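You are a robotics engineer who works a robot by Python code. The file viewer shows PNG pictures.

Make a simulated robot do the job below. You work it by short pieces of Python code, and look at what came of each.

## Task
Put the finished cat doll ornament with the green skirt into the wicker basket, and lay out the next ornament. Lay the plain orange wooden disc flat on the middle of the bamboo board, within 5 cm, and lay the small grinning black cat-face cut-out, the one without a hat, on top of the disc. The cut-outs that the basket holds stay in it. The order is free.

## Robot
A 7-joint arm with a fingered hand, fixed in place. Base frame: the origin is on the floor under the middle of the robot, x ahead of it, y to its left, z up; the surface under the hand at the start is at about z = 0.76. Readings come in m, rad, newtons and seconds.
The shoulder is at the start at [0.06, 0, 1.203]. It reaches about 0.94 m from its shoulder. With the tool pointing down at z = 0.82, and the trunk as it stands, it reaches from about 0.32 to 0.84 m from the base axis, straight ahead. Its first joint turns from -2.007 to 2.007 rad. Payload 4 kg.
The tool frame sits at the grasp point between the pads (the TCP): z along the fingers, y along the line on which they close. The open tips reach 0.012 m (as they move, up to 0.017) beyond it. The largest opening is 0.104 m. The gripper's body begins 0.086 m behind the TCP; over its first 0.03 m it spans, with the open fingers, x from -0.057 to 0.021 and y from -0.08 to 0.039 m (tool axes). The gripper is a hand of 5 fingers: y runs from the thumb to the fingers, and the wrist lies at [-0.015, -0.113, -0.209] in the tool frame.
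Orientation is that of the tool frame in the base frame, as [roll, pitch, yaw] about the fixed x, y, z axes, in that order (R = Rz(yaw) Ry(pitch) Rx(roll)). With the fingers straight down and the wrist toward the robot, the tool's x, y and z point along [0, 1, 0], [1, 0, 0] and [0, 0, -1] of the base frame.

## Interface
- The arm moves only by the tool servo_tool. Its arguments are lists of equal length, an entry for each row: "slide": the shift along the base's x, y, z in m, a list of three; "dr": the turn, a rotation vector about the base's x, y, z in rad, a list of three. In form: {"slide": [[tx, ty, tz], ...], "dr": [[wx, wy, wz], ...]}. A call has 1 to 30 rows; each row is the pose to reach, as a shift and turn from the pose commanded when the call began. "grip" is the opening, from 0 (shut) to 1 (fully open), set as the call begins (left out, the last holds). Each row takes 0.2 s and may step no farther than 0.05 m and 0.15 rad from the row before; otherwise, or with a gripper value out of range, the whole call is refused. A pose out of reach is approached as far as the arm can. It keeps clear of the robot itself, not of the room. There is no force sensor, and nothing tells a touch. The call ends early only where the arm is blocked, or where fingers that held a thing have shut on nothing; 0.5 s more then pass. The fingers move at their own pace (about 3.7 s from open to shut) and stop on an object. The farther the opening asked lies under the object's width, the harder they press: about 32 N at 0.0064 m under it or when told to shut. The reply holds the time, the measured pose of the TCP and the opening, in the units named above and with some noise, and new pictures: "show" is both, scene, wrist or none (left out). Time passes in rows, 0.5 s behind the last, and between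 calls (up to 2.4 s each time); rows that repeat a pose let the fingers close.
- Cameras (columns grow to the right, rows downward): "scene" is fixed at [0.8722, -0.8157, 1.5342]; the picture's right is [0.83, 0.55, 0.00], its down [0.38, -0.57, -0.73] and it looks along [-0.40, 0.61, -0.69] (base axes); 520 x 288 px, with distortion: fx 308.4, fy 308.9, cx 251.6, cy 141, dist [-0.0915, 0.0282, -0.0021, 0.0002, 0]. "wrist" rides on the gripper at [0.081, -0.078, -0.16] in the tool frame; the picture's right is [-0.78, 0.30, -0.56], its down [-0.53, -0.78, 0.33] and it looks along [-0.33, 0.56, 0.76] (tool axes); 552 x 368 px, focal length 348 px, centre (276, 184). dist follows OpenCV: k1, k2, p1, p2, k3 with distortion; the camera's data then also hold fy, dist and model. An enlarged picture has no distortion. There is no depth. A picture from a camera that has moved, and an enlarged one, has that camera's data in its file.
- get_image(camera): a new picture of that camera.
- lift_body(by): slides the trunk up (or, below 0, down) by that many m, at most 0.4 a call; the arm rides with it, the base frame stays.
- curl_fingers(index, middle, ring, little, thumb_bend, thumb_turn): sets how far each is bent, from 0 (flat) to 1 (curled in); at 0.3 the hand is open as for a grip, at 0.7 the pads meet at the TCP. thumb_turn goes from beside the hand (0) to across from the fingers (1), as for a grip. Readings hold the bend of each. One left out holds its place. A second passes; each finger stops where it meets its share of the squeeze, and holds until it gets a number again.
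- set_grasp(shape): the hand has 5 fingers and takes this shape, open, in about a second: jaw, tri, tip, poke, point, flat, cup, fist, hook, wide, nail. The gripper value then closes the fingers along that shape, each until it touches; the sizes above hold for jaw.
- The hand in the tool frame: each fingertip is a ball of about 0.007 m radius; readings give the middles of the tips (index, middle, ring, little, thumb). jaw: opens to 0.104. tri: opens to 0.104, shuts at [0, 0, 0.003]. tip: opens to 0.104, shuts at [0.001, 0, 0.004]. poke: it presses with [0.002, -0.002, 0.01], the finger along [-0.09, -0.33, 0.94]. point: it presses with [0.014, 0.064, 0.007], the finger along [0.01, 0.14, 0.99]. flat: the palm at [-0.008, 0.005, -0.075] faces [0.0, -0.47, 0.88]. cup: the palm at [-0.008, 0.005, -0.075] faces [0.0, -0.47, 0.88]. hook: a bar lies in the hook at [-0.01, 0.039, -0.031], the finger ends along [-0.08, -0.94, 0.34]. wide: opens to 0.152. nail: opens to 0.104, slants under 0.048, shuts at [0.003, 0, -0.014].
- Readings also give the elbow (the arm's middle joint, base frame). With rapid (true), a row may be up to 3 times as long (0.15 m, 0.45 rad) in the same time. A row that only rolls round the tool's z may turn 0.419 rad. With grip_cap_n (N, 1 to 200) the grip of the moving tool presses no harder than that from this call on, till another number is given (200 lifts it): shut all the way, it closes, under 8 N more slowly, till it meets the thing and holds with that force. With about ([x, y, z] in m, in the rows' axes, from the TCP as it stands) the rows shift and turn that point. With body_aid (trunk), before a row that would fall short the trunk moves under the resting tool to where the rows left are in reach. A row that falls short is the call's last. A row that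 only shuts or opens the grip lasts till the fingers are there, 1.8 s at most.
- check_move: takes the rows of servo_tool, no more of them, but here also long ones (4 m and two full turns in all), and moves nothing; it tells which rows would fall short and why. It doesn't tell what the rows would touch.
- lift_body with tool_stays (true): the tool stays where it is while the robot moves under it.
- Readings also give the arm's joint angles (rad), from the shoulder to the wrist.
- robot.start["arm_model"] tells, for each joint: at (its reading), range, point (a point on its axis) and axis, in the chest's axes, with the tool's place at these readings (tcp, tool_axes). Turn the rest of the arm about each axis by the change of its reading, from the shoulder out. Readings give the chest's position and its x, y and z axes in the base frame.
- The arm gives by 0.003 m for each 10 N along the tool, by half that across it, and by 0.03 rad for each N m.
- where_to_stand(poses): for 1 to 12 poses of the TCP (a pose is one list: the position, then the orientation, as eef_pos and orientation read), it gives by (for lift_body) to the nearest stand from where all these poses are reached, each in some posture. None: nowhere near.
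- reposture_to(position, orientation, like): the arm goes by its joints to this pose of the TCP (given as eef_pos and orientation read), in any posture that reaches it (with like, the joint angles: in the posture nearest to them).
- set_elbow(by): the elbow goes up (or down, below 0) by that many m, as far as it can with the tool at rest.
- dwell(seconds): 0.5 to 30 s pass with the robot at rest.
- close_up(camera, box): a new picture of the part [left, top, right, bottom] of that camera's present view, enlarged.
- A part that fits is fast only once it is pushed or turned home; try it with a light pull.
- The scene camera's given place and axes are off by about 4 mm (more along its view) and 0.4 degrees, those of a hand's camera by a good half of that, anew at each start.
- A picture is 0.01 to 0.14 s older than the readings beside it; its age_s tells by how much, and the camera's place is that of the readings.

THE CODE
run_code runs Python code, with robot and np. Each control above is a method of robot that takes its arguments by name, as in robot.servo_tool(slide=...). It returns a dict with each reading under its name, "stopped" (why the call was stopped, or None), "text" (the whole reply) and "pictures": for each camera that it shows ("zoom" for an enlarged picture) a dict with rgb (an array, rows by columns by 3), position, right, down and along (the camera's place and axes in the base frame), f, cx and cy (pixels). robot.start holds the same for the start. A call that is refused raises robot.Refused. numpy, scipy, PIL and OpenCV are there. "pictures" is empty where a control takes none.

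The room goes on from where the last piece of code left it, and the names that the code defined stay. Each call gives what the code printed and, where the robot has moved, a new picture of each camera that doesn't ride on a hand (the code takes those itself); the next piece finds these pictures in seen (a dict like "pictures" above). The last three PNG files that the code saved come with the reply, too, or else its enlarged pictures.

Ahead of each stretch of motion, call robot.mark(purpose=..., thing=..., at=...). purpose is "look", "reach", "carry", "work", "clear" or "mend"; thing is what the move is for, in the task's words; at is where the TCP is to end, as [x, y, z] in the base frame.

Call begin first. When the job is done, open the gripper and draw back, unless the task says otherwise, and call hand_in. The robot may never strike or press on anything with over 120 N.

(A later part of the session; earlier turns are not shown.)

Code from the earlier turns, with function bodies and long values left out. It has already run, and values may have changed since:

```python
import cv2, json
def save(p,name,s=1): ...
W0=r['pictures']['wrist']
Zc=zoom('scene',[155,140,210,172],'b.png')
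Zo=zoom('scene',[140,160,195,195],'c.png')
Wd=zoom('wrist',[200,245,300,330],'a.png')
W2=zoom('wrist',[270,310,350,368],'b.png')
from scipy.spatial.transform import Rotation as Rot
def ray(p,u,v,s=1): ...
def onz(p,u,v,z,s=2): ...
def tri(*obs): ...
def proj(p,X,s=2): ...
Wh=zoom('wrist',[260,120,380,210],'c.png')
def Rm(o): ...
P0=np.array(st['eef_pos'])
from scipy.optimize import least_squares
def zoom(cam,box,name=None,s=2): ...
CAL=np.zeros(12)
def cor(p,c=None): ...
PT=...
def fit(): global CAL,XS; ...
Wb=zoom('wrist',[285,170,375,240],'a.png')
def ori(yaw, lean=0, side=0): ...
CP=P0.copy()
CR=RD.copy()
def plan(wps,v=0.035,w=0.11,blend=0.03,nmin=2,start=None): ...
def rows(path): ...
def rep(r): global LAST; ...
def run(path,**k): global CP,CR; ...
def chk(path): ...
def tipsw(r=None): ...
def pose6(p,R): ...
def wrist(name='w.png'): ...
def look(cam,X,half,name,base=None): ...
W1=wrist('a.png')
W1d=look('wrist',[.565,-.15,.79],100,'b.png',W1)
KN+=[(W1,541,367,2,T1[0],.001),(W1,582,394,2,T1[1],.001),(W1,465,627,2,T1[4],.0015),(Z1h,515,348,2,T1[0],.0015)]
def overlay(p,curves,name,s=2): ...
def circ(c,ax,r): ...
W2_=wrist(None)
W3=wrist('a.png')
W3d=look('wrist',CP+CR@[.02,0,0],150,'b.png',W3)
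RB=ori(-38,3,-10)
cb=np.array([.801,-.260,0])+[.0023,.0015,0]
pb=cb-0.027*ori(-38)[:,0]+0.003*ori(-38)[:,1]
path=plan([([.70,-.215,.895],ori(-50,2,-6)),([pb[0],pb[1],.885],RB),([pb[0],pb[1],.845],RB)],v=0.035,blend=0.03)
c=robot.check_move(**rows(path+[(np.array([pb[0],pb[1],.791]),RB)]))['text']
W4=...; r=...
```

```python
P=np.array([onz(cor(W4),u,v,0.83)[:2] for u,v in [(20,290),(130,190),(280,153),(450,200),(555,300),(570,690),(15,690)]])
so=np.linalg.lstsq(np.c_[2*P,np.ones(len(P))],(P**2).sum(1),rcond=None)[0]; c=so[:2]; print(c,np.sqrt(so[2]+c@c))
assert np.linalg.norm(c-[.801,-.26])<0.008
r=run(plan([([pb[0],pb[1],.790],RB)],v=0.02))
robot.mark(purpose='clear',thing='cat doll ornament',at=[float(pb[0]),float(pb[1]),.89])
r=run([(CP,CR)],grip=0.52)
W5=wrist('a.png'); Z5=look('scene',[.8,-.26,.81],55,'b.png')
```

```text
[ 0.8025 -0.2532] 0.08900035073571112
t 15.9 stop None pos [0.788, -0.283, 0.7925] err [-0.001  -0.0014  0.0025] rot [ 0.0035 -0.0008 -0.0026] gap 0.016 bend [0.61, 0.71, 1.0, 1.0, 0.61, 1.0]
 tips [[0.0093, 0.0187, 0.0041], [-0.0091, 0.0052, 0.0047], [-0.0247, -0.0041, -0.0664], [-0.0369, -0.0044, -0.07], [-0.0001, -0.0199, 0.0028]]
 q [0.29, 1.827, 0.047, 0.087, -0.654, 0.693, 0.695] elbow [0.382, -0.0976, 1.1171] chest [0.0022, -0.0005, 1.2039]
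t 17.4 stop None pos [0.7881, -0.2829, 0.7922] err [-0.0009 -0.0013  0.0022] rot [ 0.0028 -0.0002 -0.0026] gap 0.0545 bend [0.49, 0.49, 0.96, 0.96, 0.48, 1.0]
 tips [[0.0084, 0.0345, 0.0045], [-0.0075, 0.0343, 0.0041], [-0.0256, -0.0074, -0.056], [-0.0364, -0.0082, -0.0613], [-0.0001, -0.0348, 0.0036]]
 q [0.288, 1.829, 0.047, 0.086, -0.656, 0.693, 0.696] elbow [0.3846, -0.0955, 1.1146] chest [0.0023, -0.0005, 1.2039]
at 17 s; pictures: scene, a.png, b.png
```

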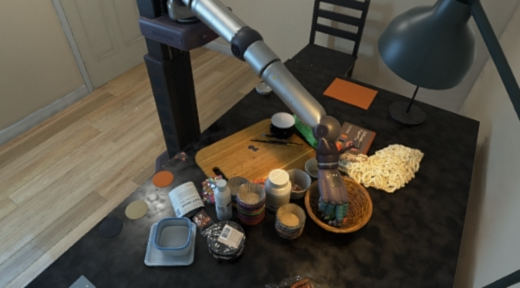

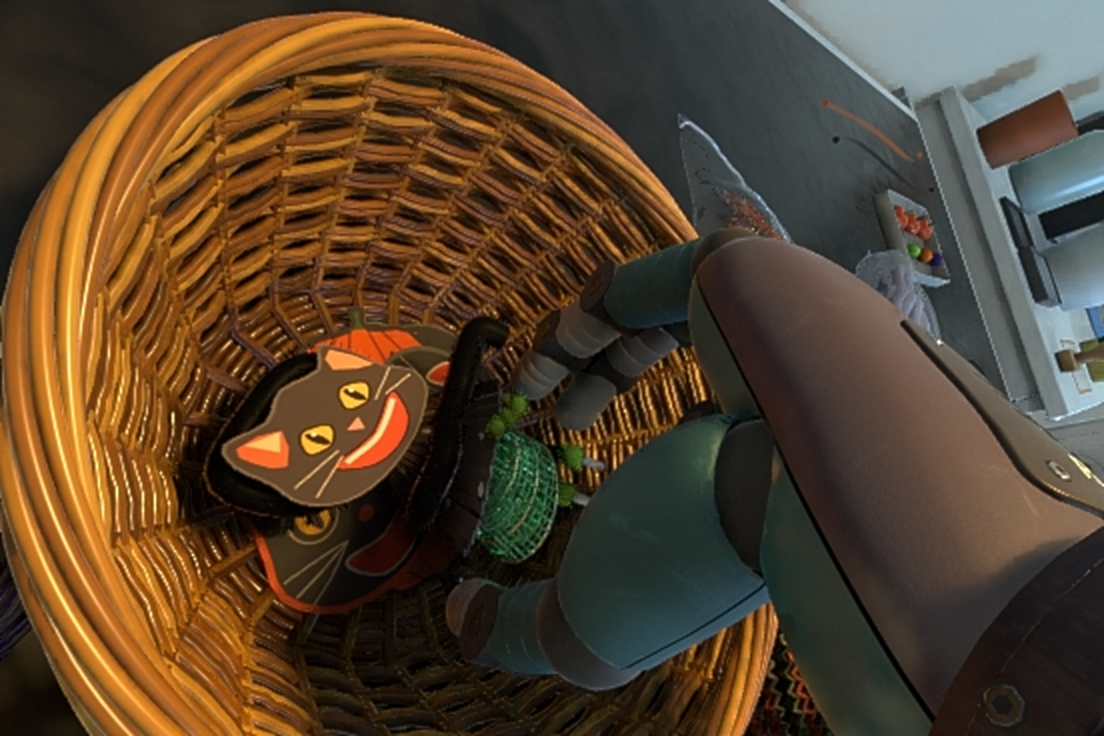

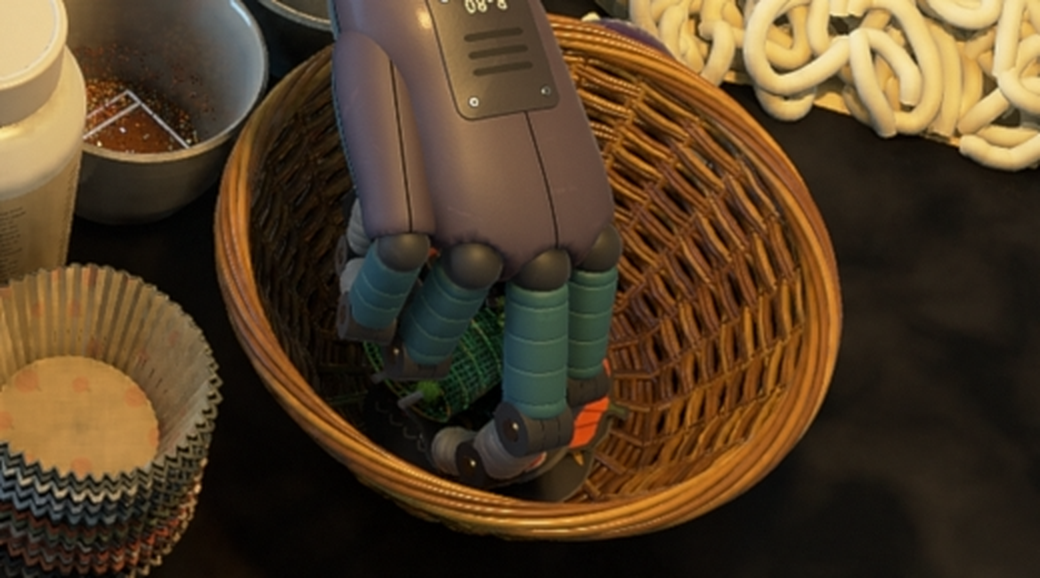

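```python
def fitc(P):
    P=np.array(P)[:,:2]; so=np.linalg.lstsq(np.c_[2*P,np.ones(len(P))],(P**2).sum(1),rcond=None)[0]; c=so[:2]; r=np.sqrt(so[2]+c@c); return c,r,np.abs(np.linalg.norm(P-c,axis=1)-r).max()
print(fitc([onz(cor(Zo),u,v,0.763) for u,v in [(273,335),(621,280),(480,181),(415,445),(330,228),(580,205),(565,378),(310,412)]]))
print('edge',[onz(cor(Zo),u,v,0.76) for u,v in [(0,488),(565,0)]])
p1=plan([([pb[0],pb[1],.87],RB),([.74,-.275,.95],ori(-32,0,-4))],v=0.035,blend=0.025)
p2=plan([([.66,-.29,.975],ori(-26)),([.42,-.38,.965],ori(-8)),([.285,-.443,.87],ori(0)),([.283,-.444,.815],ori(0))],v=0.043,blend=0.04,start=p1[-1])
print(len(p1),len(p2))
c=robot.check_move(**rows(p1+p2+[(np.array([.28,-.444,.76]),ori(0,4))]))['text']; print(c)
if c.startswith('every'):
    run(p1)
    robot.mark(purpose='reach',thing='plain orange wooden disc',at=[.28,-.445,.765])
    rep(robot.set_grasp(shape='nail'))
    run(p2,grip=0.8)
    W6=wrist('a.png'); Z6=look('scene',CP+[0,0,-.01],36,'b.png'); W6d=look('wrist',CP+[0,0,-.02],120,'c.png',W6); T6=tipsw(); print(T6,[proj(cor(Z6),t) for t in T6[[0,4]]],[proj(cor(W6d),t) for t in T6[[0,4]]])
```

```text
(array([ 0.2796, -0.4384]), np.float64(0.03405918646670329), np.float64(0.0010896058968625846))
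edge [array([ 0.2378, -0.5172,  0.76  ]), array([ 0.2374, -0.3622,  0.76  ])]
7 16
every row is in reach
fingertips at the last pose, as now bent (base frame): [[0.313, -0.436, 0.76], [0.312, -0.453, 0.759], [0.267, -0.47, 0.816], [0.266, -0.481, 0.822], [0.243, -0.445, 0.756]]
t 19.8 stop None pos [0.7381, -0.2748, 0.951] err [-0.0019  0.0002  0.001 ] rot [ 0.0009  0.0037 -0.0025] gap 0.0545 bend [0.49, 0.49, 0.95, 0.96, 0.51, 1.0]
 tips [[0.0084, 0.0345, 0.0045], [-0.0075, 0.0343, 0.0041], [-0.0256, -0.0074, -0.056], [-0.0371, -0.0081, -0.0622], [-0.0001, -0.0348, 0.0036]]
 q [0.428, 1.161, 0.155, 0.958, -0.677, 0.471, 0.649] elbow [0.3511, -0.1328, 1.3453] chest [0.002, -0.0006, 1.2037]
t 20.7 stop None pos [0.7399, -0.2782, 0.9526] err [-0.0001 -0.0032  0.0026] rot [ 0.0009  0.0037 -0.0025] gap 0.0992 bend [0.3, 0.91, 0.95, 0.96, 0.33, 0.99]
 tips [[-0.0005, 0.0583, 0.0023], [-0.0095, -0.0038, -0.0431], [-0.0256, -0.0074, -0.056], [-0.0371, -0.0081, -0.0622], [0.0001, -0.059, 0.0017]]
 q [0.429, 1.164, 0.159, 0.953, -0.675, 0.473, 0.644] elbow [0.3521, -0.1349, 1.3428] chest [0.002, -0.0007, 1.2037]
t 25.3 stop None pos [0.2808, -0.4453, 0.8171] err [-0.0022 -0.0013  0.0021] rot [ 0.      0.0016 -0.0028] gap 0.0829 bend [0.37, 0.93, 0.95, 0.96, 0.39, 0.98]
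 tips [[0.0011, 0.0485, 0.004], [-0.0089, -0.0035, -0.0465], [-0.0256, -0.0074, -0.056], [-0.0371, -0.0081, -0.0622], [0.0, -0.0494, 0.003]]
 q [1.948, 1.445, 0.878, 1.538, -0.59, 0.431, -1.175] elbow [-0.0686, -0.3249, 1.2481] chest [-0.0004, -0.0015, 1.2034]
[[ 0.3293 -0.4443  0.813 ]
 [ 0.2773 -0.4542  0.8636]
 [ 0.2734 -0.4709  0.8731]
 [ 0.2727 -0.4824  0.8793]
 [ 0.2314 -0.4452  0.8142]] [array([669.5574, 350.9237]), array([350.7632, 167.3852])] [array([731.445,  52.506]), array([482.9964, 770.4201])]
at 25 s; pictures: scene, a.png, b.png, c.png
```

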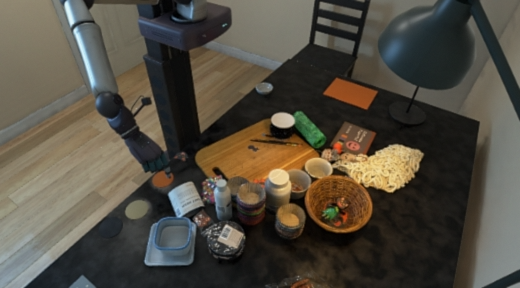

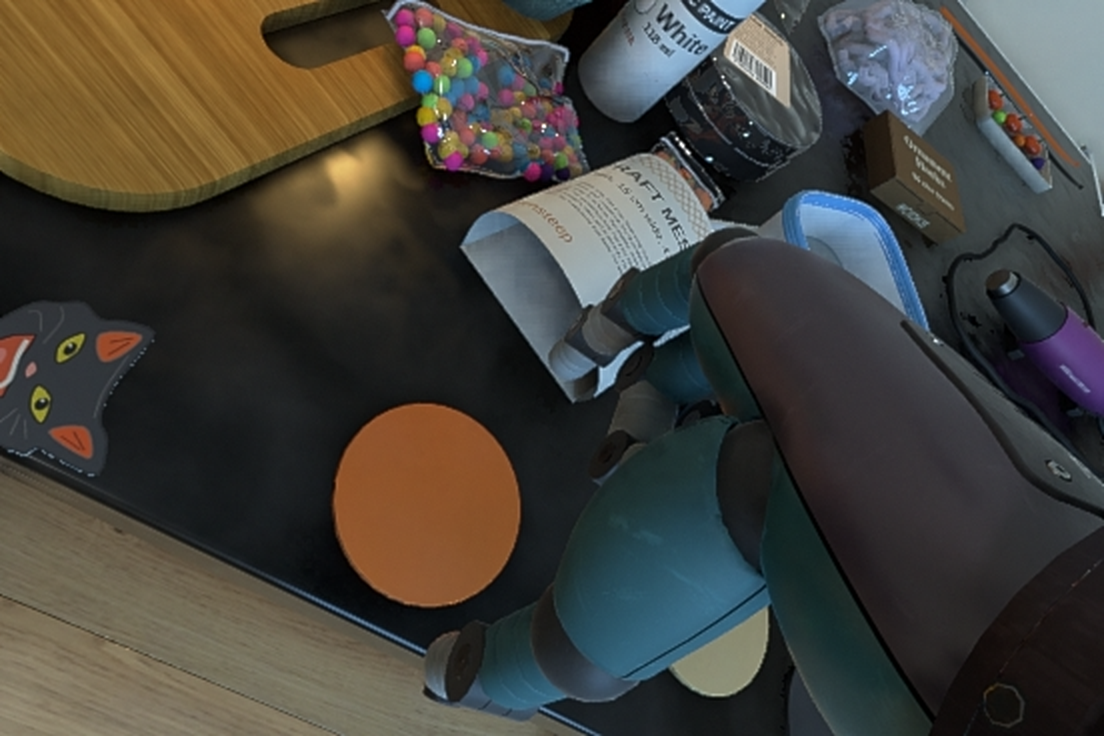

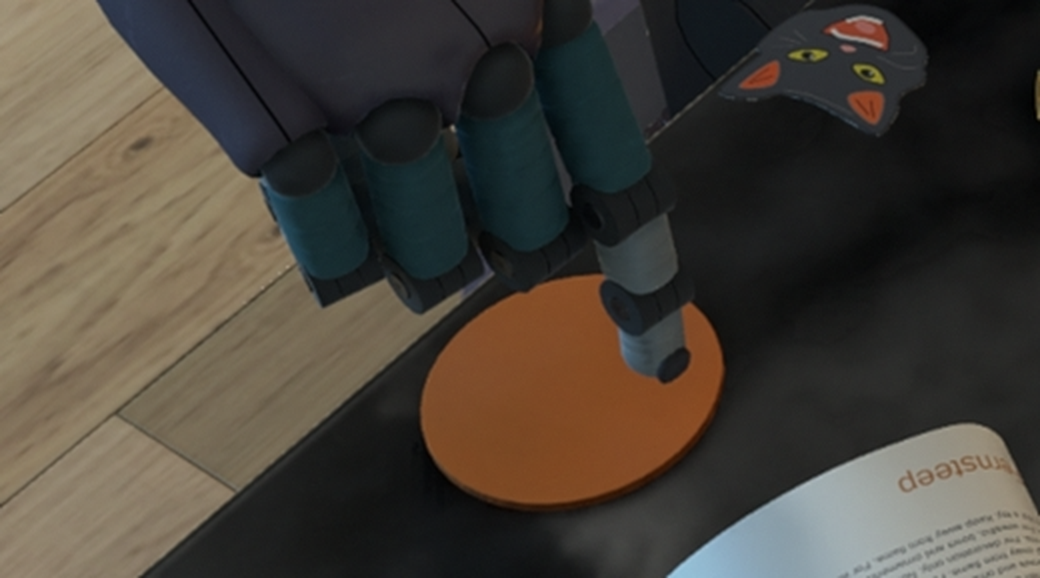

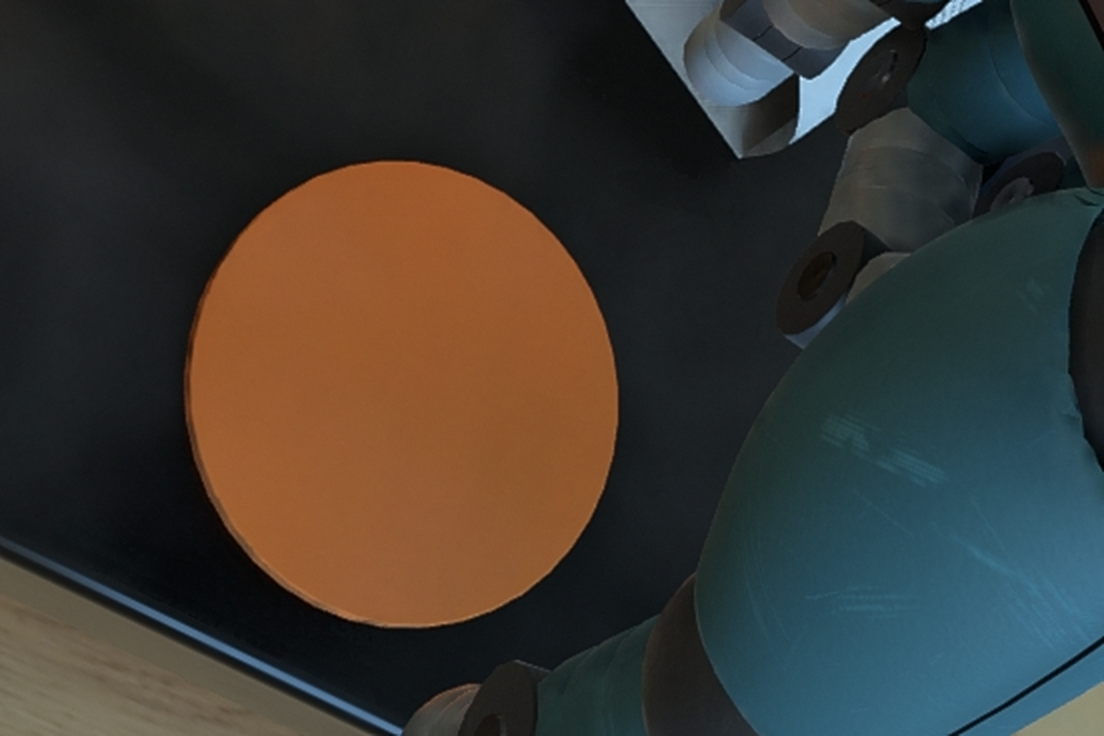

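```python
W6f=zoom('wrist',[0,145,150,245],'a.png')
W6t=zoom('wrist',[195,300,285,360],'b.png')
Z6t=look('scene',T6[0]+[0,0,-.005],16,'c.png')
print(proj(cor(W6t),T6[4]),proj(cor(Z6t),T6[0]),Z6t['f'])
def orange_contour(p):
    im=cv2.resize(p['rgb'],None,fx=2,fy=2,interpolation=cv2.INTER_CUBIC).astype(float)
    sc=im[...,0]-im[...,2]; m=(sc>0.62*np.percentile(sc,97)).astype(np.uint8)
    cs,_=cv2.findContours(m,cv2.RETR_EXTERNAL,cv2.CHAIN_APPROX_NONE); return max(cs,key=cv2.contourArea)[:,0,:]+0.5
cw=orange_contour(W6d); cs_=orange_contour(Zo)
for z in (0.758,0.763,0.768):
    print(z,fitc([onz(cor(W6d),u,v,z) for u,v in cw[::10]]),fitc([onz(cor(Zo),u,v,z) for u,v in cs_[::10]]))
print([onz(cor(W6),u,v,0.76) for u,v in [(240,558),(420,651),(600,735)]])
```

```text
[437.857  420.2537] [515.055  257.8929] 4416.0
0.758 (array([ 0.2866, -0.4405]), np.float64(0.03466620230637124), np.float64(0.00031260431532861843)) (array([ 0.2769, -0.4365]), np.float64(0.03416050987944634), np.float64(0.00032274093202679793))
0.763 (array([ 0.2847, -0.4388]), np.float64(0.03387883677143118), np.float64(0.0003055042049173312)) (array([ 0.2807, -0.4389]), np.float64(0.033941241939648106), np.float64(0.0003206693370888872))
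0.768 (array([ 0.2827, -0.4372]), np.float64(0.03309147123649773), np.float64(0.00029840409450080513)) (array([ 0.2846, -0.4413]), np.float64(0.033721973999843544), np.float64(0.0003185977421570202))
[array([ 0.2427, -0.3936,  0.76  ]), array([ 0.2407, -0.4557,  0.76  ]), array([ 0.2409, -0.5309,  0.76  ])]
at 25 s; pictures: a.png, b.png, c.png
```

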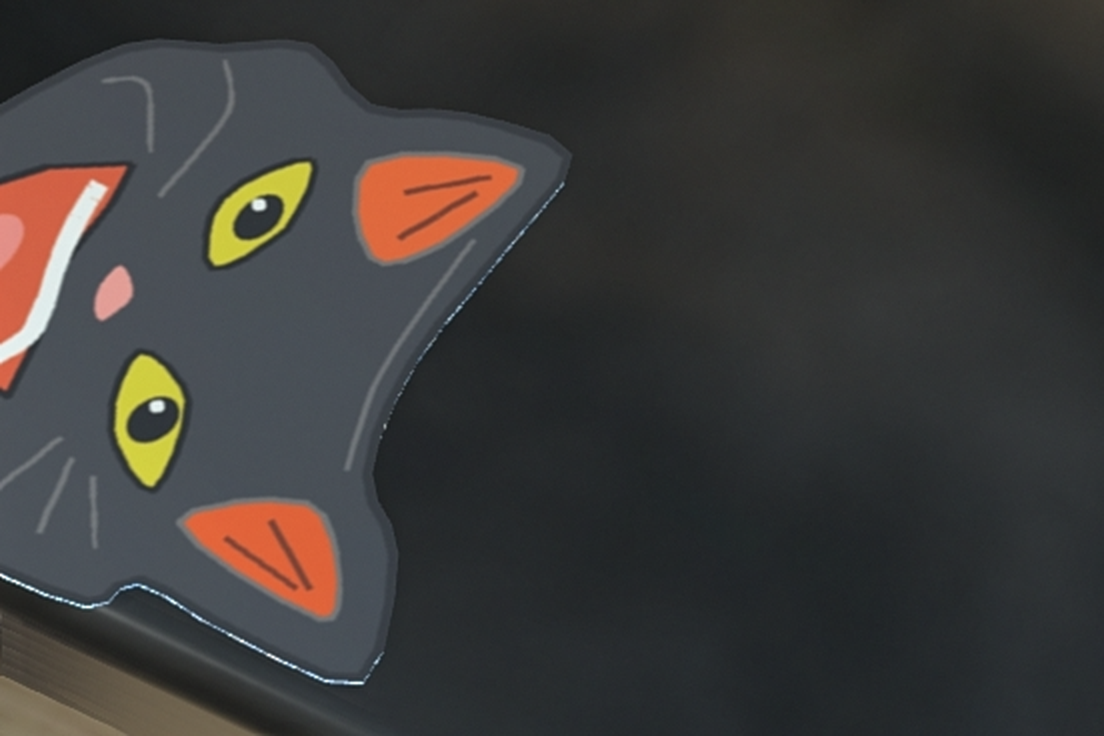

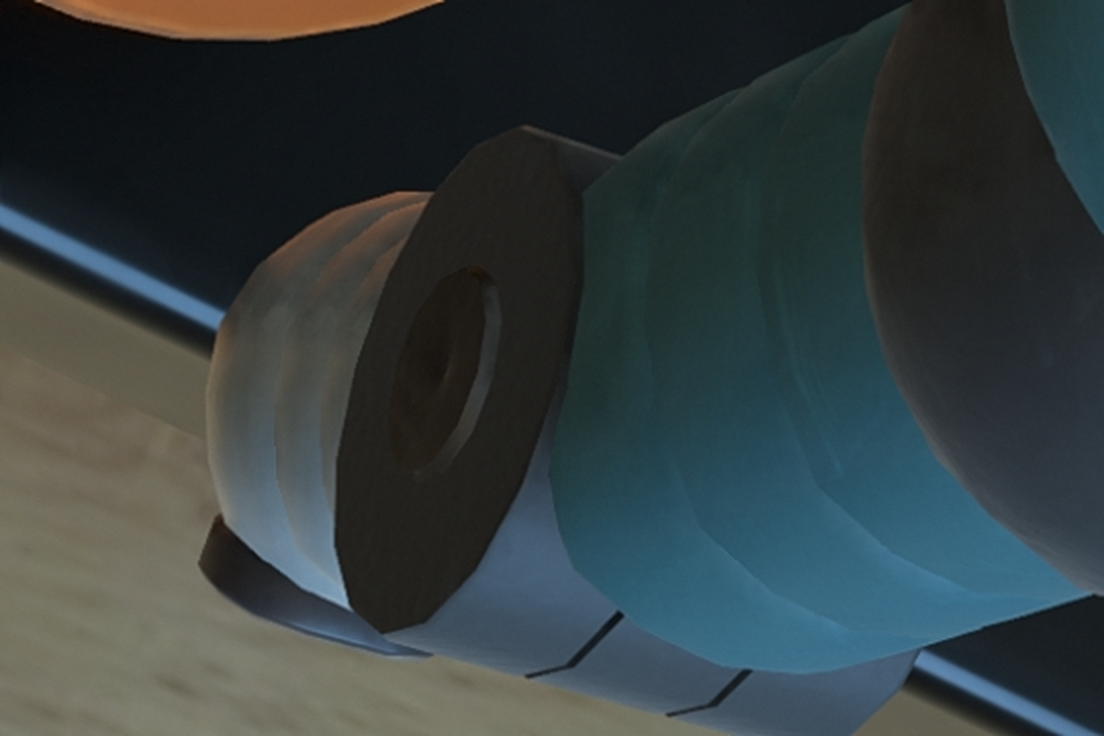

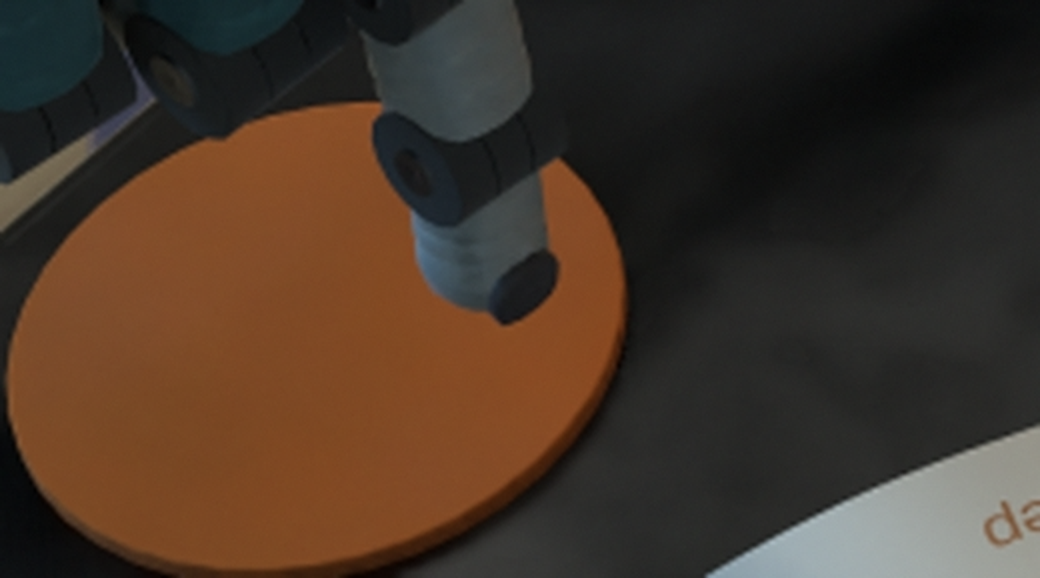

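```python
for i,g in enumerate([(W0,Wd,W2,Wh,Wb),(W1,W1d),(W6,W6d,W6f,W6t),(W3,W3d)]):
    for p in g: p['g']=i
NG=12
CAL=np.r_[CAL[:12],np.zeros(6*NG)]
def cor(p,c=None):
    c=CAL if c is None else c
    k=c[:6] if p['cam']=='scene' else c[6:12]
    A=np.c_[p['right'],p['down'],p['along']]
    q=dict(p); q['position']=np.array(p['position'])+A@k[:3]
    B=A@Rot.from_rotvec(k[3:]).as_matrix()
    q['right'],q['down'],q['along']=B.T
    return q
GP={0:P0,1:np.array([.5508,-.1531,.8607]),2:np.array([.2808,-.4453,.8171]),3:np.array([.5727,-.1616,.8975])}
def tog(X,g,c=None):   # world -> frame in which the readings of pose g are exact
    c=CAL if c is None else c
    k=c[12+6*g:18+6*g]; return X+k[:3]+np.cross(k[3:],X-GP[g])
KN=[k+(g,) for k,g in zip(KN,[0]*6+[1]*4)]
KN+=[(Z6t,478,250,2,T6[0],.0007,2),(W6d,734,57,2,T6[0],.0007,2),(W6t,397,400,2,T6[4],.0008,2)]
PT['fe1']=[(Zc,541,301,2),(W6f,257,218,2)];PT['fe2']=[(Zc,465,279,2),(W6f,152,419,2)];PT['fn']=[(Zc,515,270,2),(W6f,113,292,2)]
PT['ft1']=[(Zc,552,366,2),(W6f,521,172,2)];PT['ft2']=[(Zc,379,319,2),(W6f,331,617,2)]
c1=np.r_[fitc([onz(cor(W6d),u,v,.763) for u,v in cw[::10]])[0],.763]; c2=np.r_[fitc([onz(cor(Zo),u,v,.763) for u,v in cs_[::10]])[0],.763]
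PT['disc']=[(Zo,*proj(cor(Zo),c2),2),(W6d,*proj(cor(W6d),c1),2)]
PT['bat'].append((W3,167,22,2)); PT['bnose'].append((W3,174,66,2))
def fit(show=None):
    global CAL,XS
    names=list(PT); X0=np.concatenate([tri(*[(cor(p),u,v,s) for p,u,v,s in PT[n]])[0] for n in names]); N=len(CAL)
    sig=np.r_[[.003,.003,.005,.005,.005,.005,.002,.002,.003,.003,.003,.003],np.tile([.0012]*3+[.003]*3,NG)]
    def res(x):
        c=x[:N]; out=list(c/sig); cache={}
        def e(p,u,v,s,X,sg):
            if id(p) not in cache: cache[id(p)]=cor(p,c)
            q=cache[id(p)]; d=(X-q['position'])@q['along']
            return list((proj(q,X,s)-[u,v])/s/p['f']*d/sg)
        for p,u,v,s,X,sg,g in KN: out+=e(p,u,v,s,X if p['cam']=='wrist' else 2*X-tog(X,g,c),sg)
        for i,n in enumerate(names):
            X=x[N+3*i:N+3+3*i]
            for p,u,v,s in PT[n]: out+=e(p,u,v,s,tog(X,p['g'],c) if p['cam']=='wrist' else X,.0005)
        return np.array(out)
    so=least_squares(res,np.r_[CAL,X0],x_scale=.001,max_nfev=8); CAL=so.x[:N]
    XS={n:so.x[N+3*i:N+3+3*i] for i,n in enumerate(names)}
    print('cal',CAL[:12],'\n',CAL[12:].reshape(-1,6)[:len(GP)],'rms',np.sqrt(np.mean(so.fun[N:]**2)),'max',np.abs(so.fun).max(),so.fun[N:N+2*len(KN)])
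    for n in (show or names): print(n,XS[n])
fit(['speck','bat','fe1','fe2','fn','ft1','ft2','disc'])
print('in hand frame',tog(XS['disc'],2),tog(XS['fn'],2))
print([W['position'] for W in (W6,W6d,W6f,W6t)],[W['along'] for W in (W6,W6d,W6f,W6t)])
# board thickness
A=onz(cor(W6),300,145,.772); 
for z in (.758,.760,.762): print(z,proj(cor(W6),[A[0],A[1],z]))
W6b=zoom('wrist',[30,40,210,130],'a.png')
```

```text
cal [ 0.0023 -0.0009 -0.      0.0023  0.0035 -0.0007  0.0047  0.0019 -0.0024
  0.0007  0.0016 -0.0016] 
 [[ 0.0001  0.0008 -0.      0.001   0.0003 -0.0001]
 [-0.0003 -0.0005  0.0004  0.      0.0006  0.0005]
 [ 0.0006  0.0003 -0.0004 -0.0007  0.0003  0.0009]
 [-0.0002 -0.0003  0.0001 -0.0003 -0.     -0.0006]] rms 0.4600370418449055 max 2.340572507808983 [ 0.3776  0.4254  0.043  -0.3557  0.4553 -0.1206  0.4106 -0.6732  0.1205
 -1.5684  0.4401 -0.6902  0.3764  1.4503 -1.2885  1.6919  0.4519  0.6776
 -0.7066  0.2041  1.1076 -0.2179 -0.5357 -0.4063  1.7379  1.2087]
speck [ 0.527  -0.2018  0.7734]
bat [ 0.8068 -0.2627  0.7699]
fe1 [ 0.2713 -0.3259  0.7625]
fe2 [ 0.2549 -0.3296  0.7626]
fn [ 0.2615 -0.3224  0.7627]
ft1 [ 0.2846 -0.3376  0.7622]
ft2 [ 0.2484 -0.3467  0.7624]
disc [ 0.2842 -0.4387  0.7639]
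in hand frame [ 0.2848 -0.4384  0.7634] [ 0.262  -0.3221  0.7622]
[array([ 0.2031, -0.3629,  0.9749]), array([ 0.2031, -0.3629,  0.9749]), array([ 0.2031, -0.3629,  0.9749]), array([ 0.2031, -0.3629,  0.9749])] [array([ 0.5523, -0.3357, -0.7631]), array([ 0.5523, -0.3357, -0.7631]), array([ 0.5523, -0.3357, -0.7631]), array([ 0.5523, -0.3357, -0.7631])]
0.758 [289.1526 167.2251]
0.76 [290.6516 164.1691]
0.762 [292.1689 161.0756]
at 25 s; pictures: a.png
```

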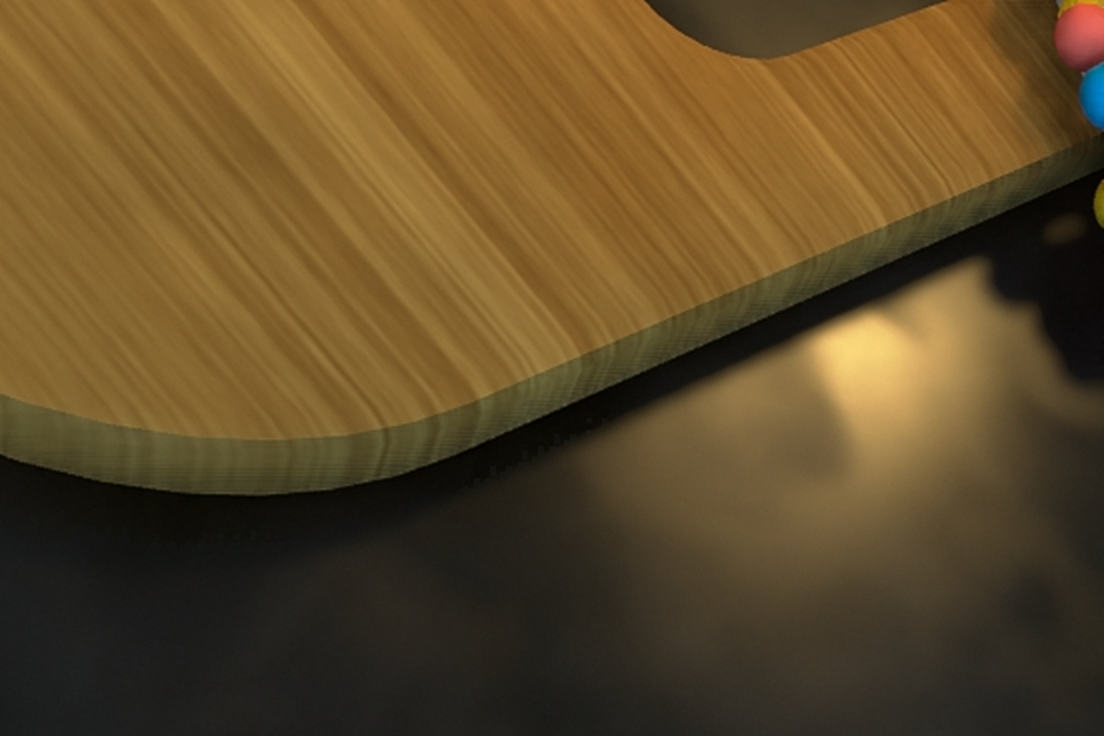

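```python
RDI=ori(0,3.5)
run(plan([([.2815,-.4378,.79],RDI),([.2815,-.4378,.770],RDI)],v=0.018,blend=0.01))
W7=wrist(None); T7=tipsw(); W7d=look('wrist',[.283,-.4385,.764],150,'a.png',W7); Z7=look('scene',T7[0]+[-.015,0,0],20,'b.png'); W7i=look('wrist',T7[0],46,'c.png',W7)
print(T7[[0,4]],[proj(cor(W7d),t) for t in T7[[0,4]]],proj(cor(Z7),T7[0]),proj(cor(W7i),T7[0]))
```

```text
t 26.7 stop None pos [0.2804, -0.4397, 0.772] err [-0.0011 -0.0019  0.002 ] rot [ 0.001  -0.0035  0.0012] gap 0.0829 bend [0.37, 0.93, 0.95, 0.96, 0.39, 0.98]
 tips [[0.0011, 0.0485, 0.004], [-0.0089, -0.0035, -0.0465], [-0.0256, -0.0074, -0.056], [-0.0371, -0.0081, -0.0622], [0.0, -0.0494, 0.003]]
 q [1.962, 1.566, 0.836, 1.48, -0.433, 0.38, -1.422] elbow [-0.0726, -0.3214, 1.2098] chest [0.0002, -0.0013, 1.2054]
[[ 0.3291 -0.4385  0.7711]
 [ 0.2313 -0.4398  0.7658]] [array([651.2284, 131.4998]), array([451.8932, 704.9247])] [611.4456 339.739 ] [551.8531 367.8853]
at 27 s; pictures: scene, a.png, b.png, c.png
```

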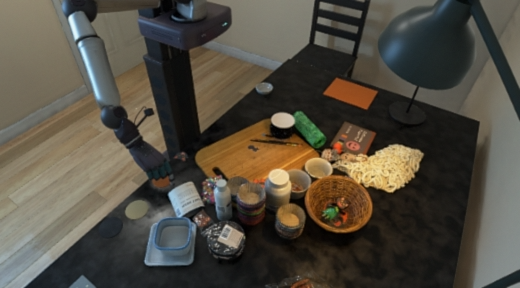

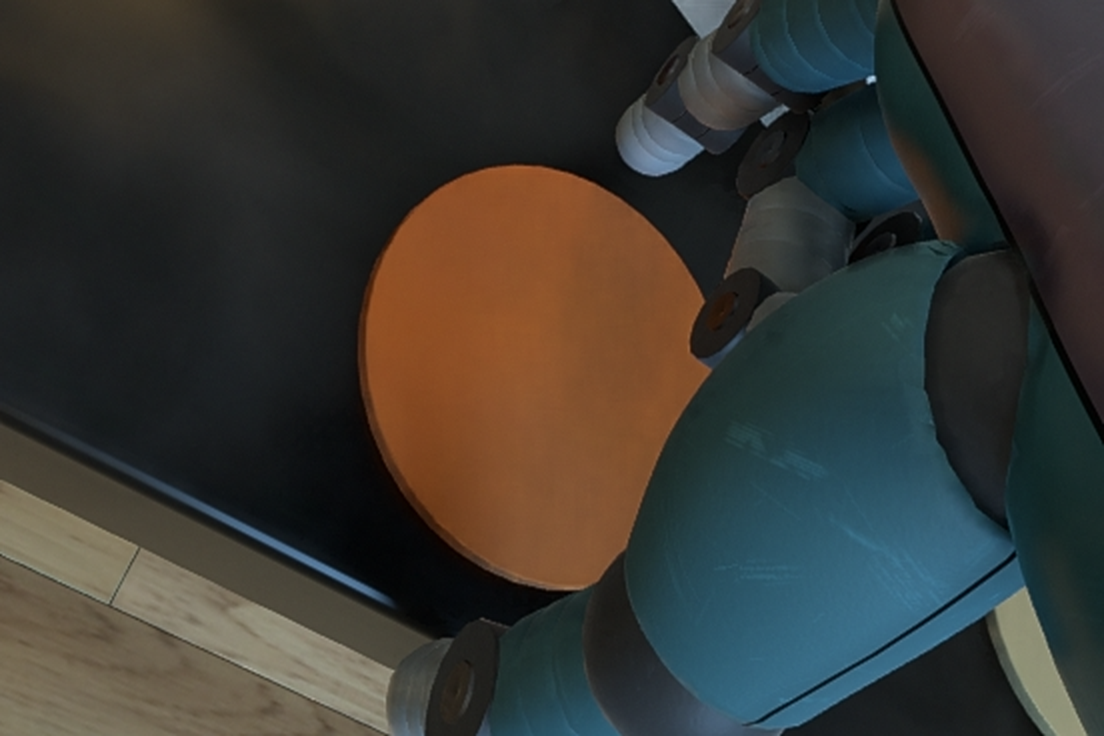

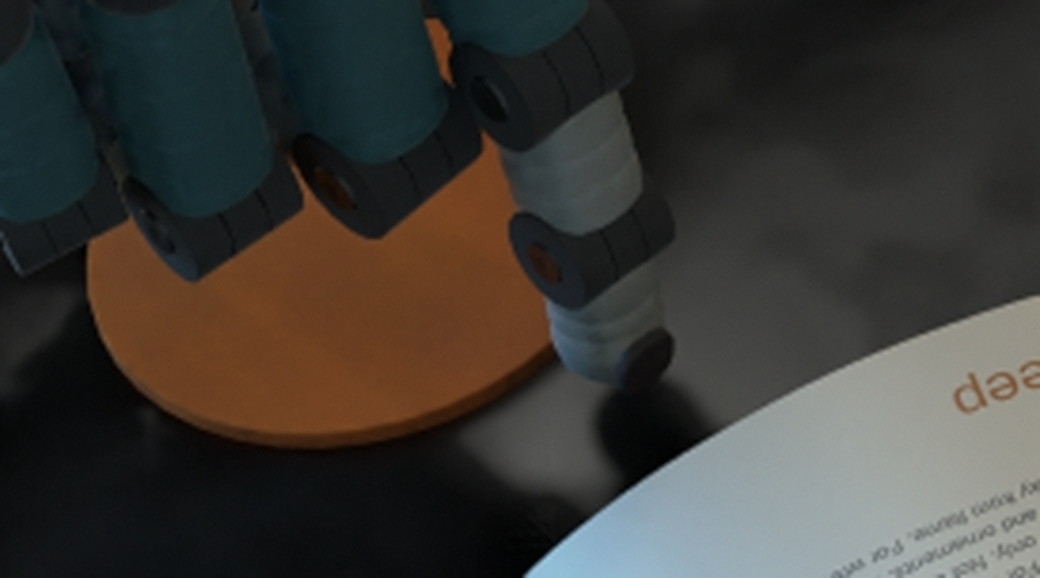

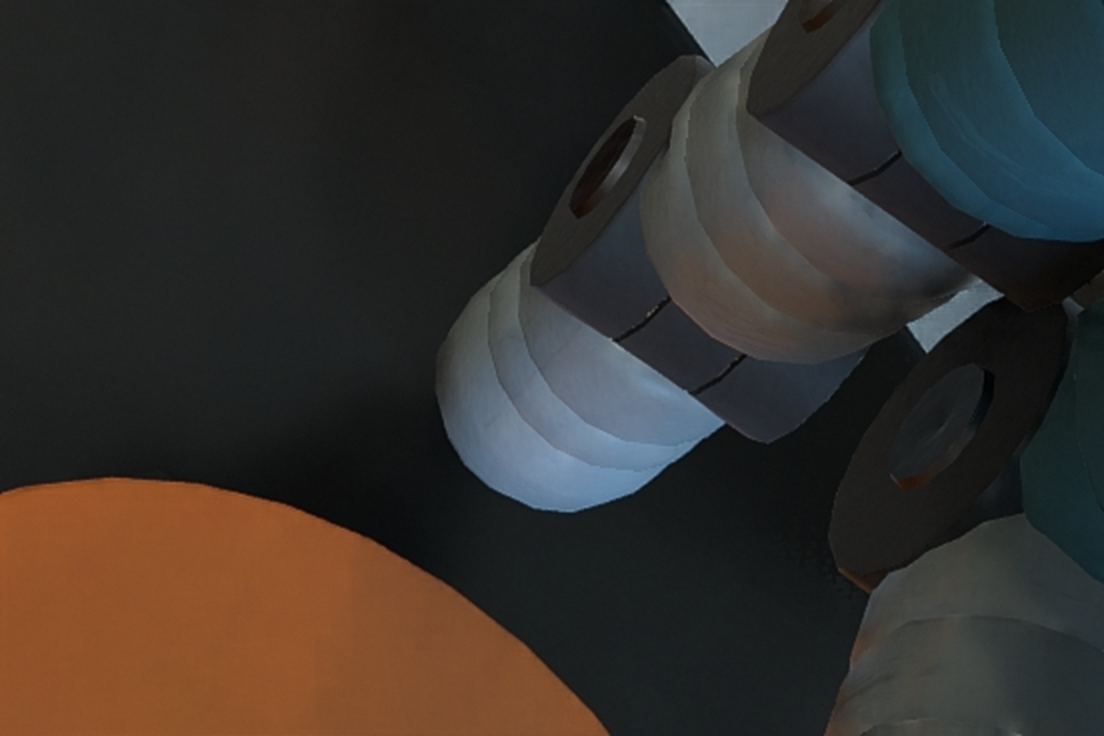

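```python
pts=[(520,165),(575,175),(640,213),(690,272),(460,178),(410,215),(374,272),(366,340),(376,420),(410,490),(470,552),(540,582)]
for z in (.762,.764,.766): print(z,fitc([onz(cor(W7d),u,v,z) for u,v in pts]))
print('idx',onz(cor(W7i),567,381,T7[0][2]))
run(plan([([.2785,-.4370,.7663],RDI)]))
r=run([(CP,CR)]*2,grip=0,grip_cap_n=5)
W8=wrist(None); T8=tipsw(); W8d=look('wrist',[.275,-.4385,.764],160,'a.png',W8); Z8=look('scene',T7[0]+[-.015,0,0],20,'b.png'); W8i=look('wrist',T8[0],46,'c.png',W8)
print(T8[[0,4]])
```

```text
0.762 (array([ 0.2859, -0.4411]), np.float64(0.0342562625326396), np.float64(0.00033981606250447355))
0.764 (array([ 0.2847, -0.4401]), np.float64(0.03384297519906591), np.float64(0.00033571632529483253))
0.766 (array([ 0.2836, -0.4392]), np.float64(0.03342968786549632), np.float64(0.0003316165880807853))
idx [ 0.3289 -0.4397  0.7711]
t 27.8 stop None pos [0.2767, -0.4383, 0.7678] err [-0.0018 -0.0013  0.0015] rot [ 0.001  -0.0035 -0.0008] gap 0.0829 bend [0.37, 0.93, 0.95, 0.96, 0.39, 0.98]
 tips [[0.0011, 0.0485, 0.004], [-0.0089, -0.0035, -0.0465], [-0.0256, -0.0074, -0.056], [-0.0371, -0.0081, -0.0622], [0.0, -0.0494, 0.003]]
 q [1.969, 1.573, 0.833, 1.478, -0.436, 0.38, -1.431] elbow [-0.0754, -0.3249, 1.2043] chest [0.0002, -0.0013, 1.2054]
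t 33.1 stop None pos [0.2733, -0.4368, 0.7671] err [-0.0052  0.0002  0.0008] rot [ 0.001  -0.0035 -0.0008] gap 0.0253 bend [0.78, 0.99, 1.0, 1.0, 0.42, 1.0]
 tips [[0.0049, 0.0002, -0.0147], [-0.0076, -0.0032, -0.0572], [-0.025, -0.0052, -0.0641], [-0.037, -0.0055, -0.0709], [-0.0002, -0.0358, -0.0038]]
 q [1.972, 1.574, 0.833, 1.478, -0.438, 0.382, -1.433] elbow [-0.0767, -0.3223, 1.2042] chest [-0.0003, -0.0015, 1.2054]
[[ 0.2726 -0.4319  0.7818]
 [ 0.2373 -0.437   0.7686]]
at 36 s; pictures: scene, a.png, b.png, c.png
```

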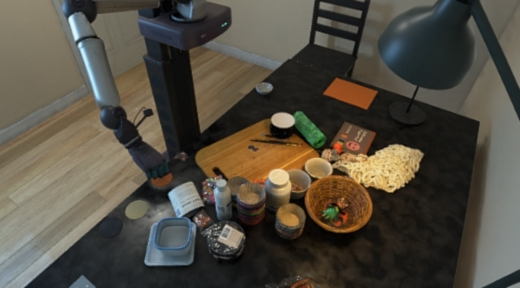

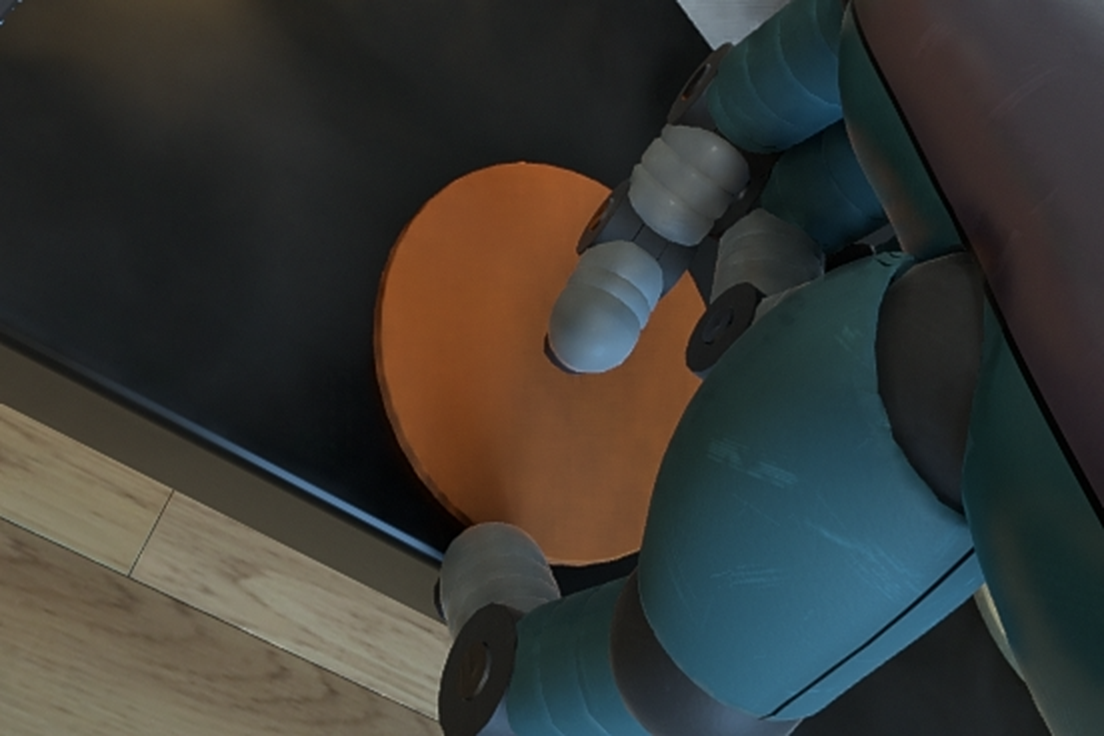

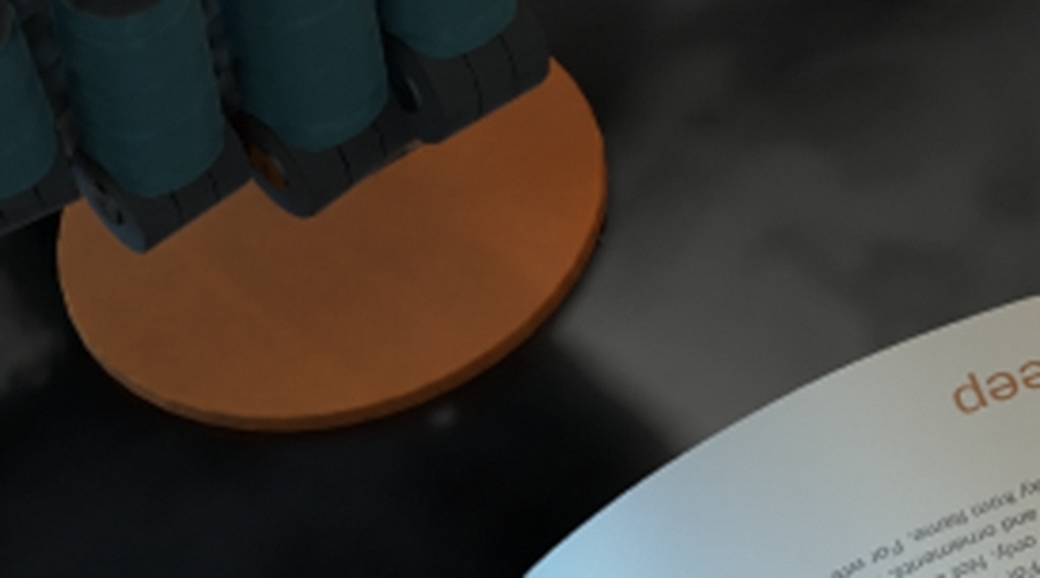

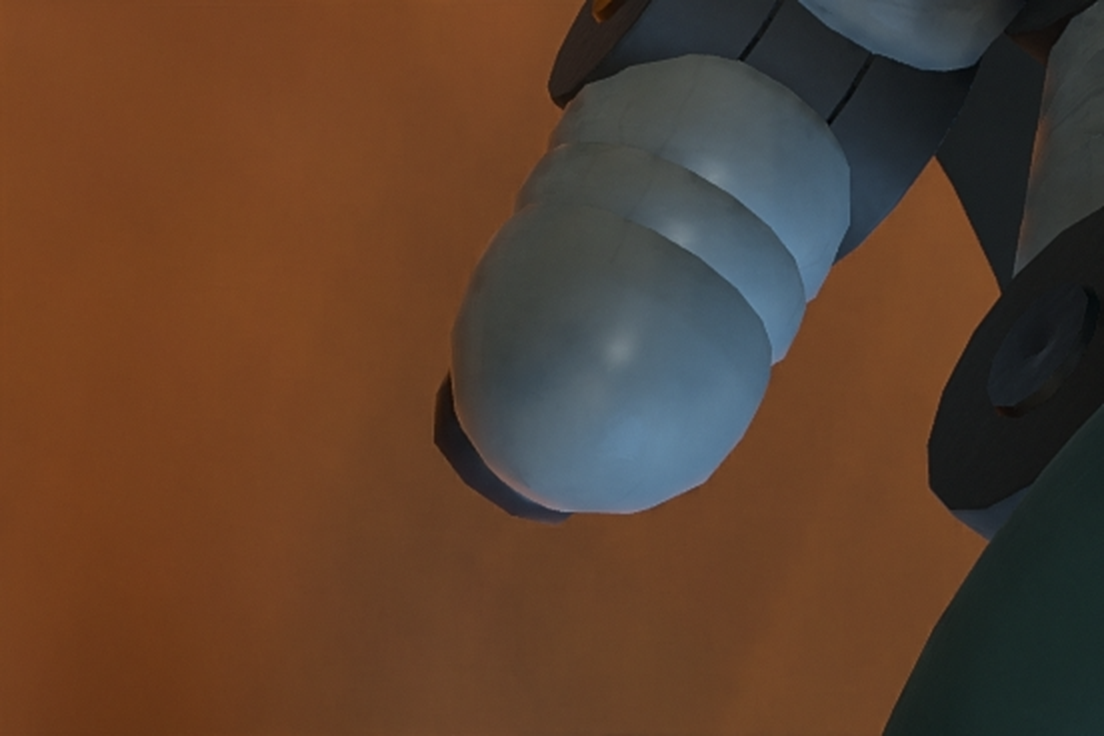

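```python
robot.mark(purpose='mend',thing='plain orange wooden disc',at=[.279,-.4385,.765])
p=CP+[0.001,0,.007]
run([(p,CR),(p,CR)],grip=0.72)
r=robot.get_image(camera='wrist'); print(r['text'])
```

```text
t 37.1 stop None pos [0.2779, -0.4367, 0.7759] err [-0.0016  0.0003  0.0026] rot [ 0.001  -0.0035  0.0012] gap 0.0743 bend [0.41, 0.93, 0.95, 0.96, 0.41, 1.0]
 tips [[0.0001, 0.0458, 0.0047], [-0.0094, -0.0042, -0.0472], [-0.0252, -0.0067, -0.0549], [-0.0363, -0.0096, -0.0623], [-0.0003, -0.0455, 0.0033]]
 q [1.97, 1.555, 0.836, 1.492, -0.433, 0.38, -1.422] elbow [-0.0766, -0.3244, 1.2081] chest [0.0003, -0.0013, 1.2054]
taken
at 37 s; pictures: scene
```

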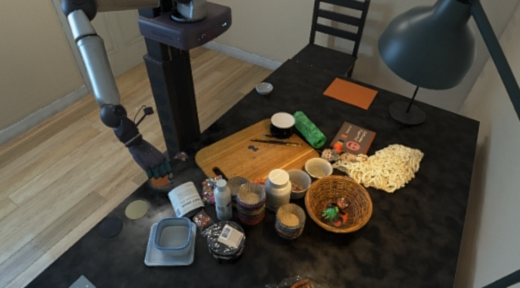

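```python
W9=wrist(None); T9=tipsw(); W9d=look('wrist',[.272,-.4385,.764],160,'a.png',W9); Z9=look('scene',T7[0]+[-.015,0,0],20,'b.png'); W9t=look('wrist',T9[4]+[.008,0,-.004],60,'c.png',W9)
print(T9[[0,4]],proj(cor(Z9),T9[0]))
def discfit(p,z=.764,keep=None):
    c=orange_contour(p); P=np.array([onz(cor(p),u,v,z)[:2] for u,v in c[::4]])
    best=None; rng=np.random.default_rng(0)
    for _ in range(400):
        cc,rr,_=fitc(P[rng.choice(len(P),3,replace=False)])
        if not .031<rr<.037: continue
        inl=np.abs(np.linalg.norm(P-cc,axis=1)-rr)<.0004
        if best is None or inl.sum()>best.sum(): best=inl
    return fitc(P[best]),best.mean()
print(discfit(W9d),discfit(Z9),discfit(Z7),discfit(W8d),discfit(Z8))
```

```text
[[ 0.3239 -0.4365  0.7742]
 [ 0.2327 -0.437   0.7697]] [588.2019 295.7017]
((array([ 0.2801, -0.4398]), np.float64(0.034060774401299204), np.float64(0.0004840129764497672)), np.float64(0.6812749003984063)) ((array([ 0.2797, -0.4394]), np.float64(0.033586202605200365), np.float64(0.0004198369827203702)), np.float64(0.4316109422492401)) ((array([ 0.285 , -0.4398]), np.float64(0.033068212265370184), np.float64(0.00039523179338576964)), np.float64(0.4222222222222222)) ((array([ 0.2791, -0.4398]), np.float64(0.03382457950489298), np.float64(0.0004674451019437073)), np.float64(0.45671641791044776)) ((array([ 0.2799, -0.439 ]), np.float64(0.03382077254855268), np.float64(0.00040252206036429927)), np.float64(0.5561959654178674))
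at 37 s; pictures: a.png, b.png, c.png
```

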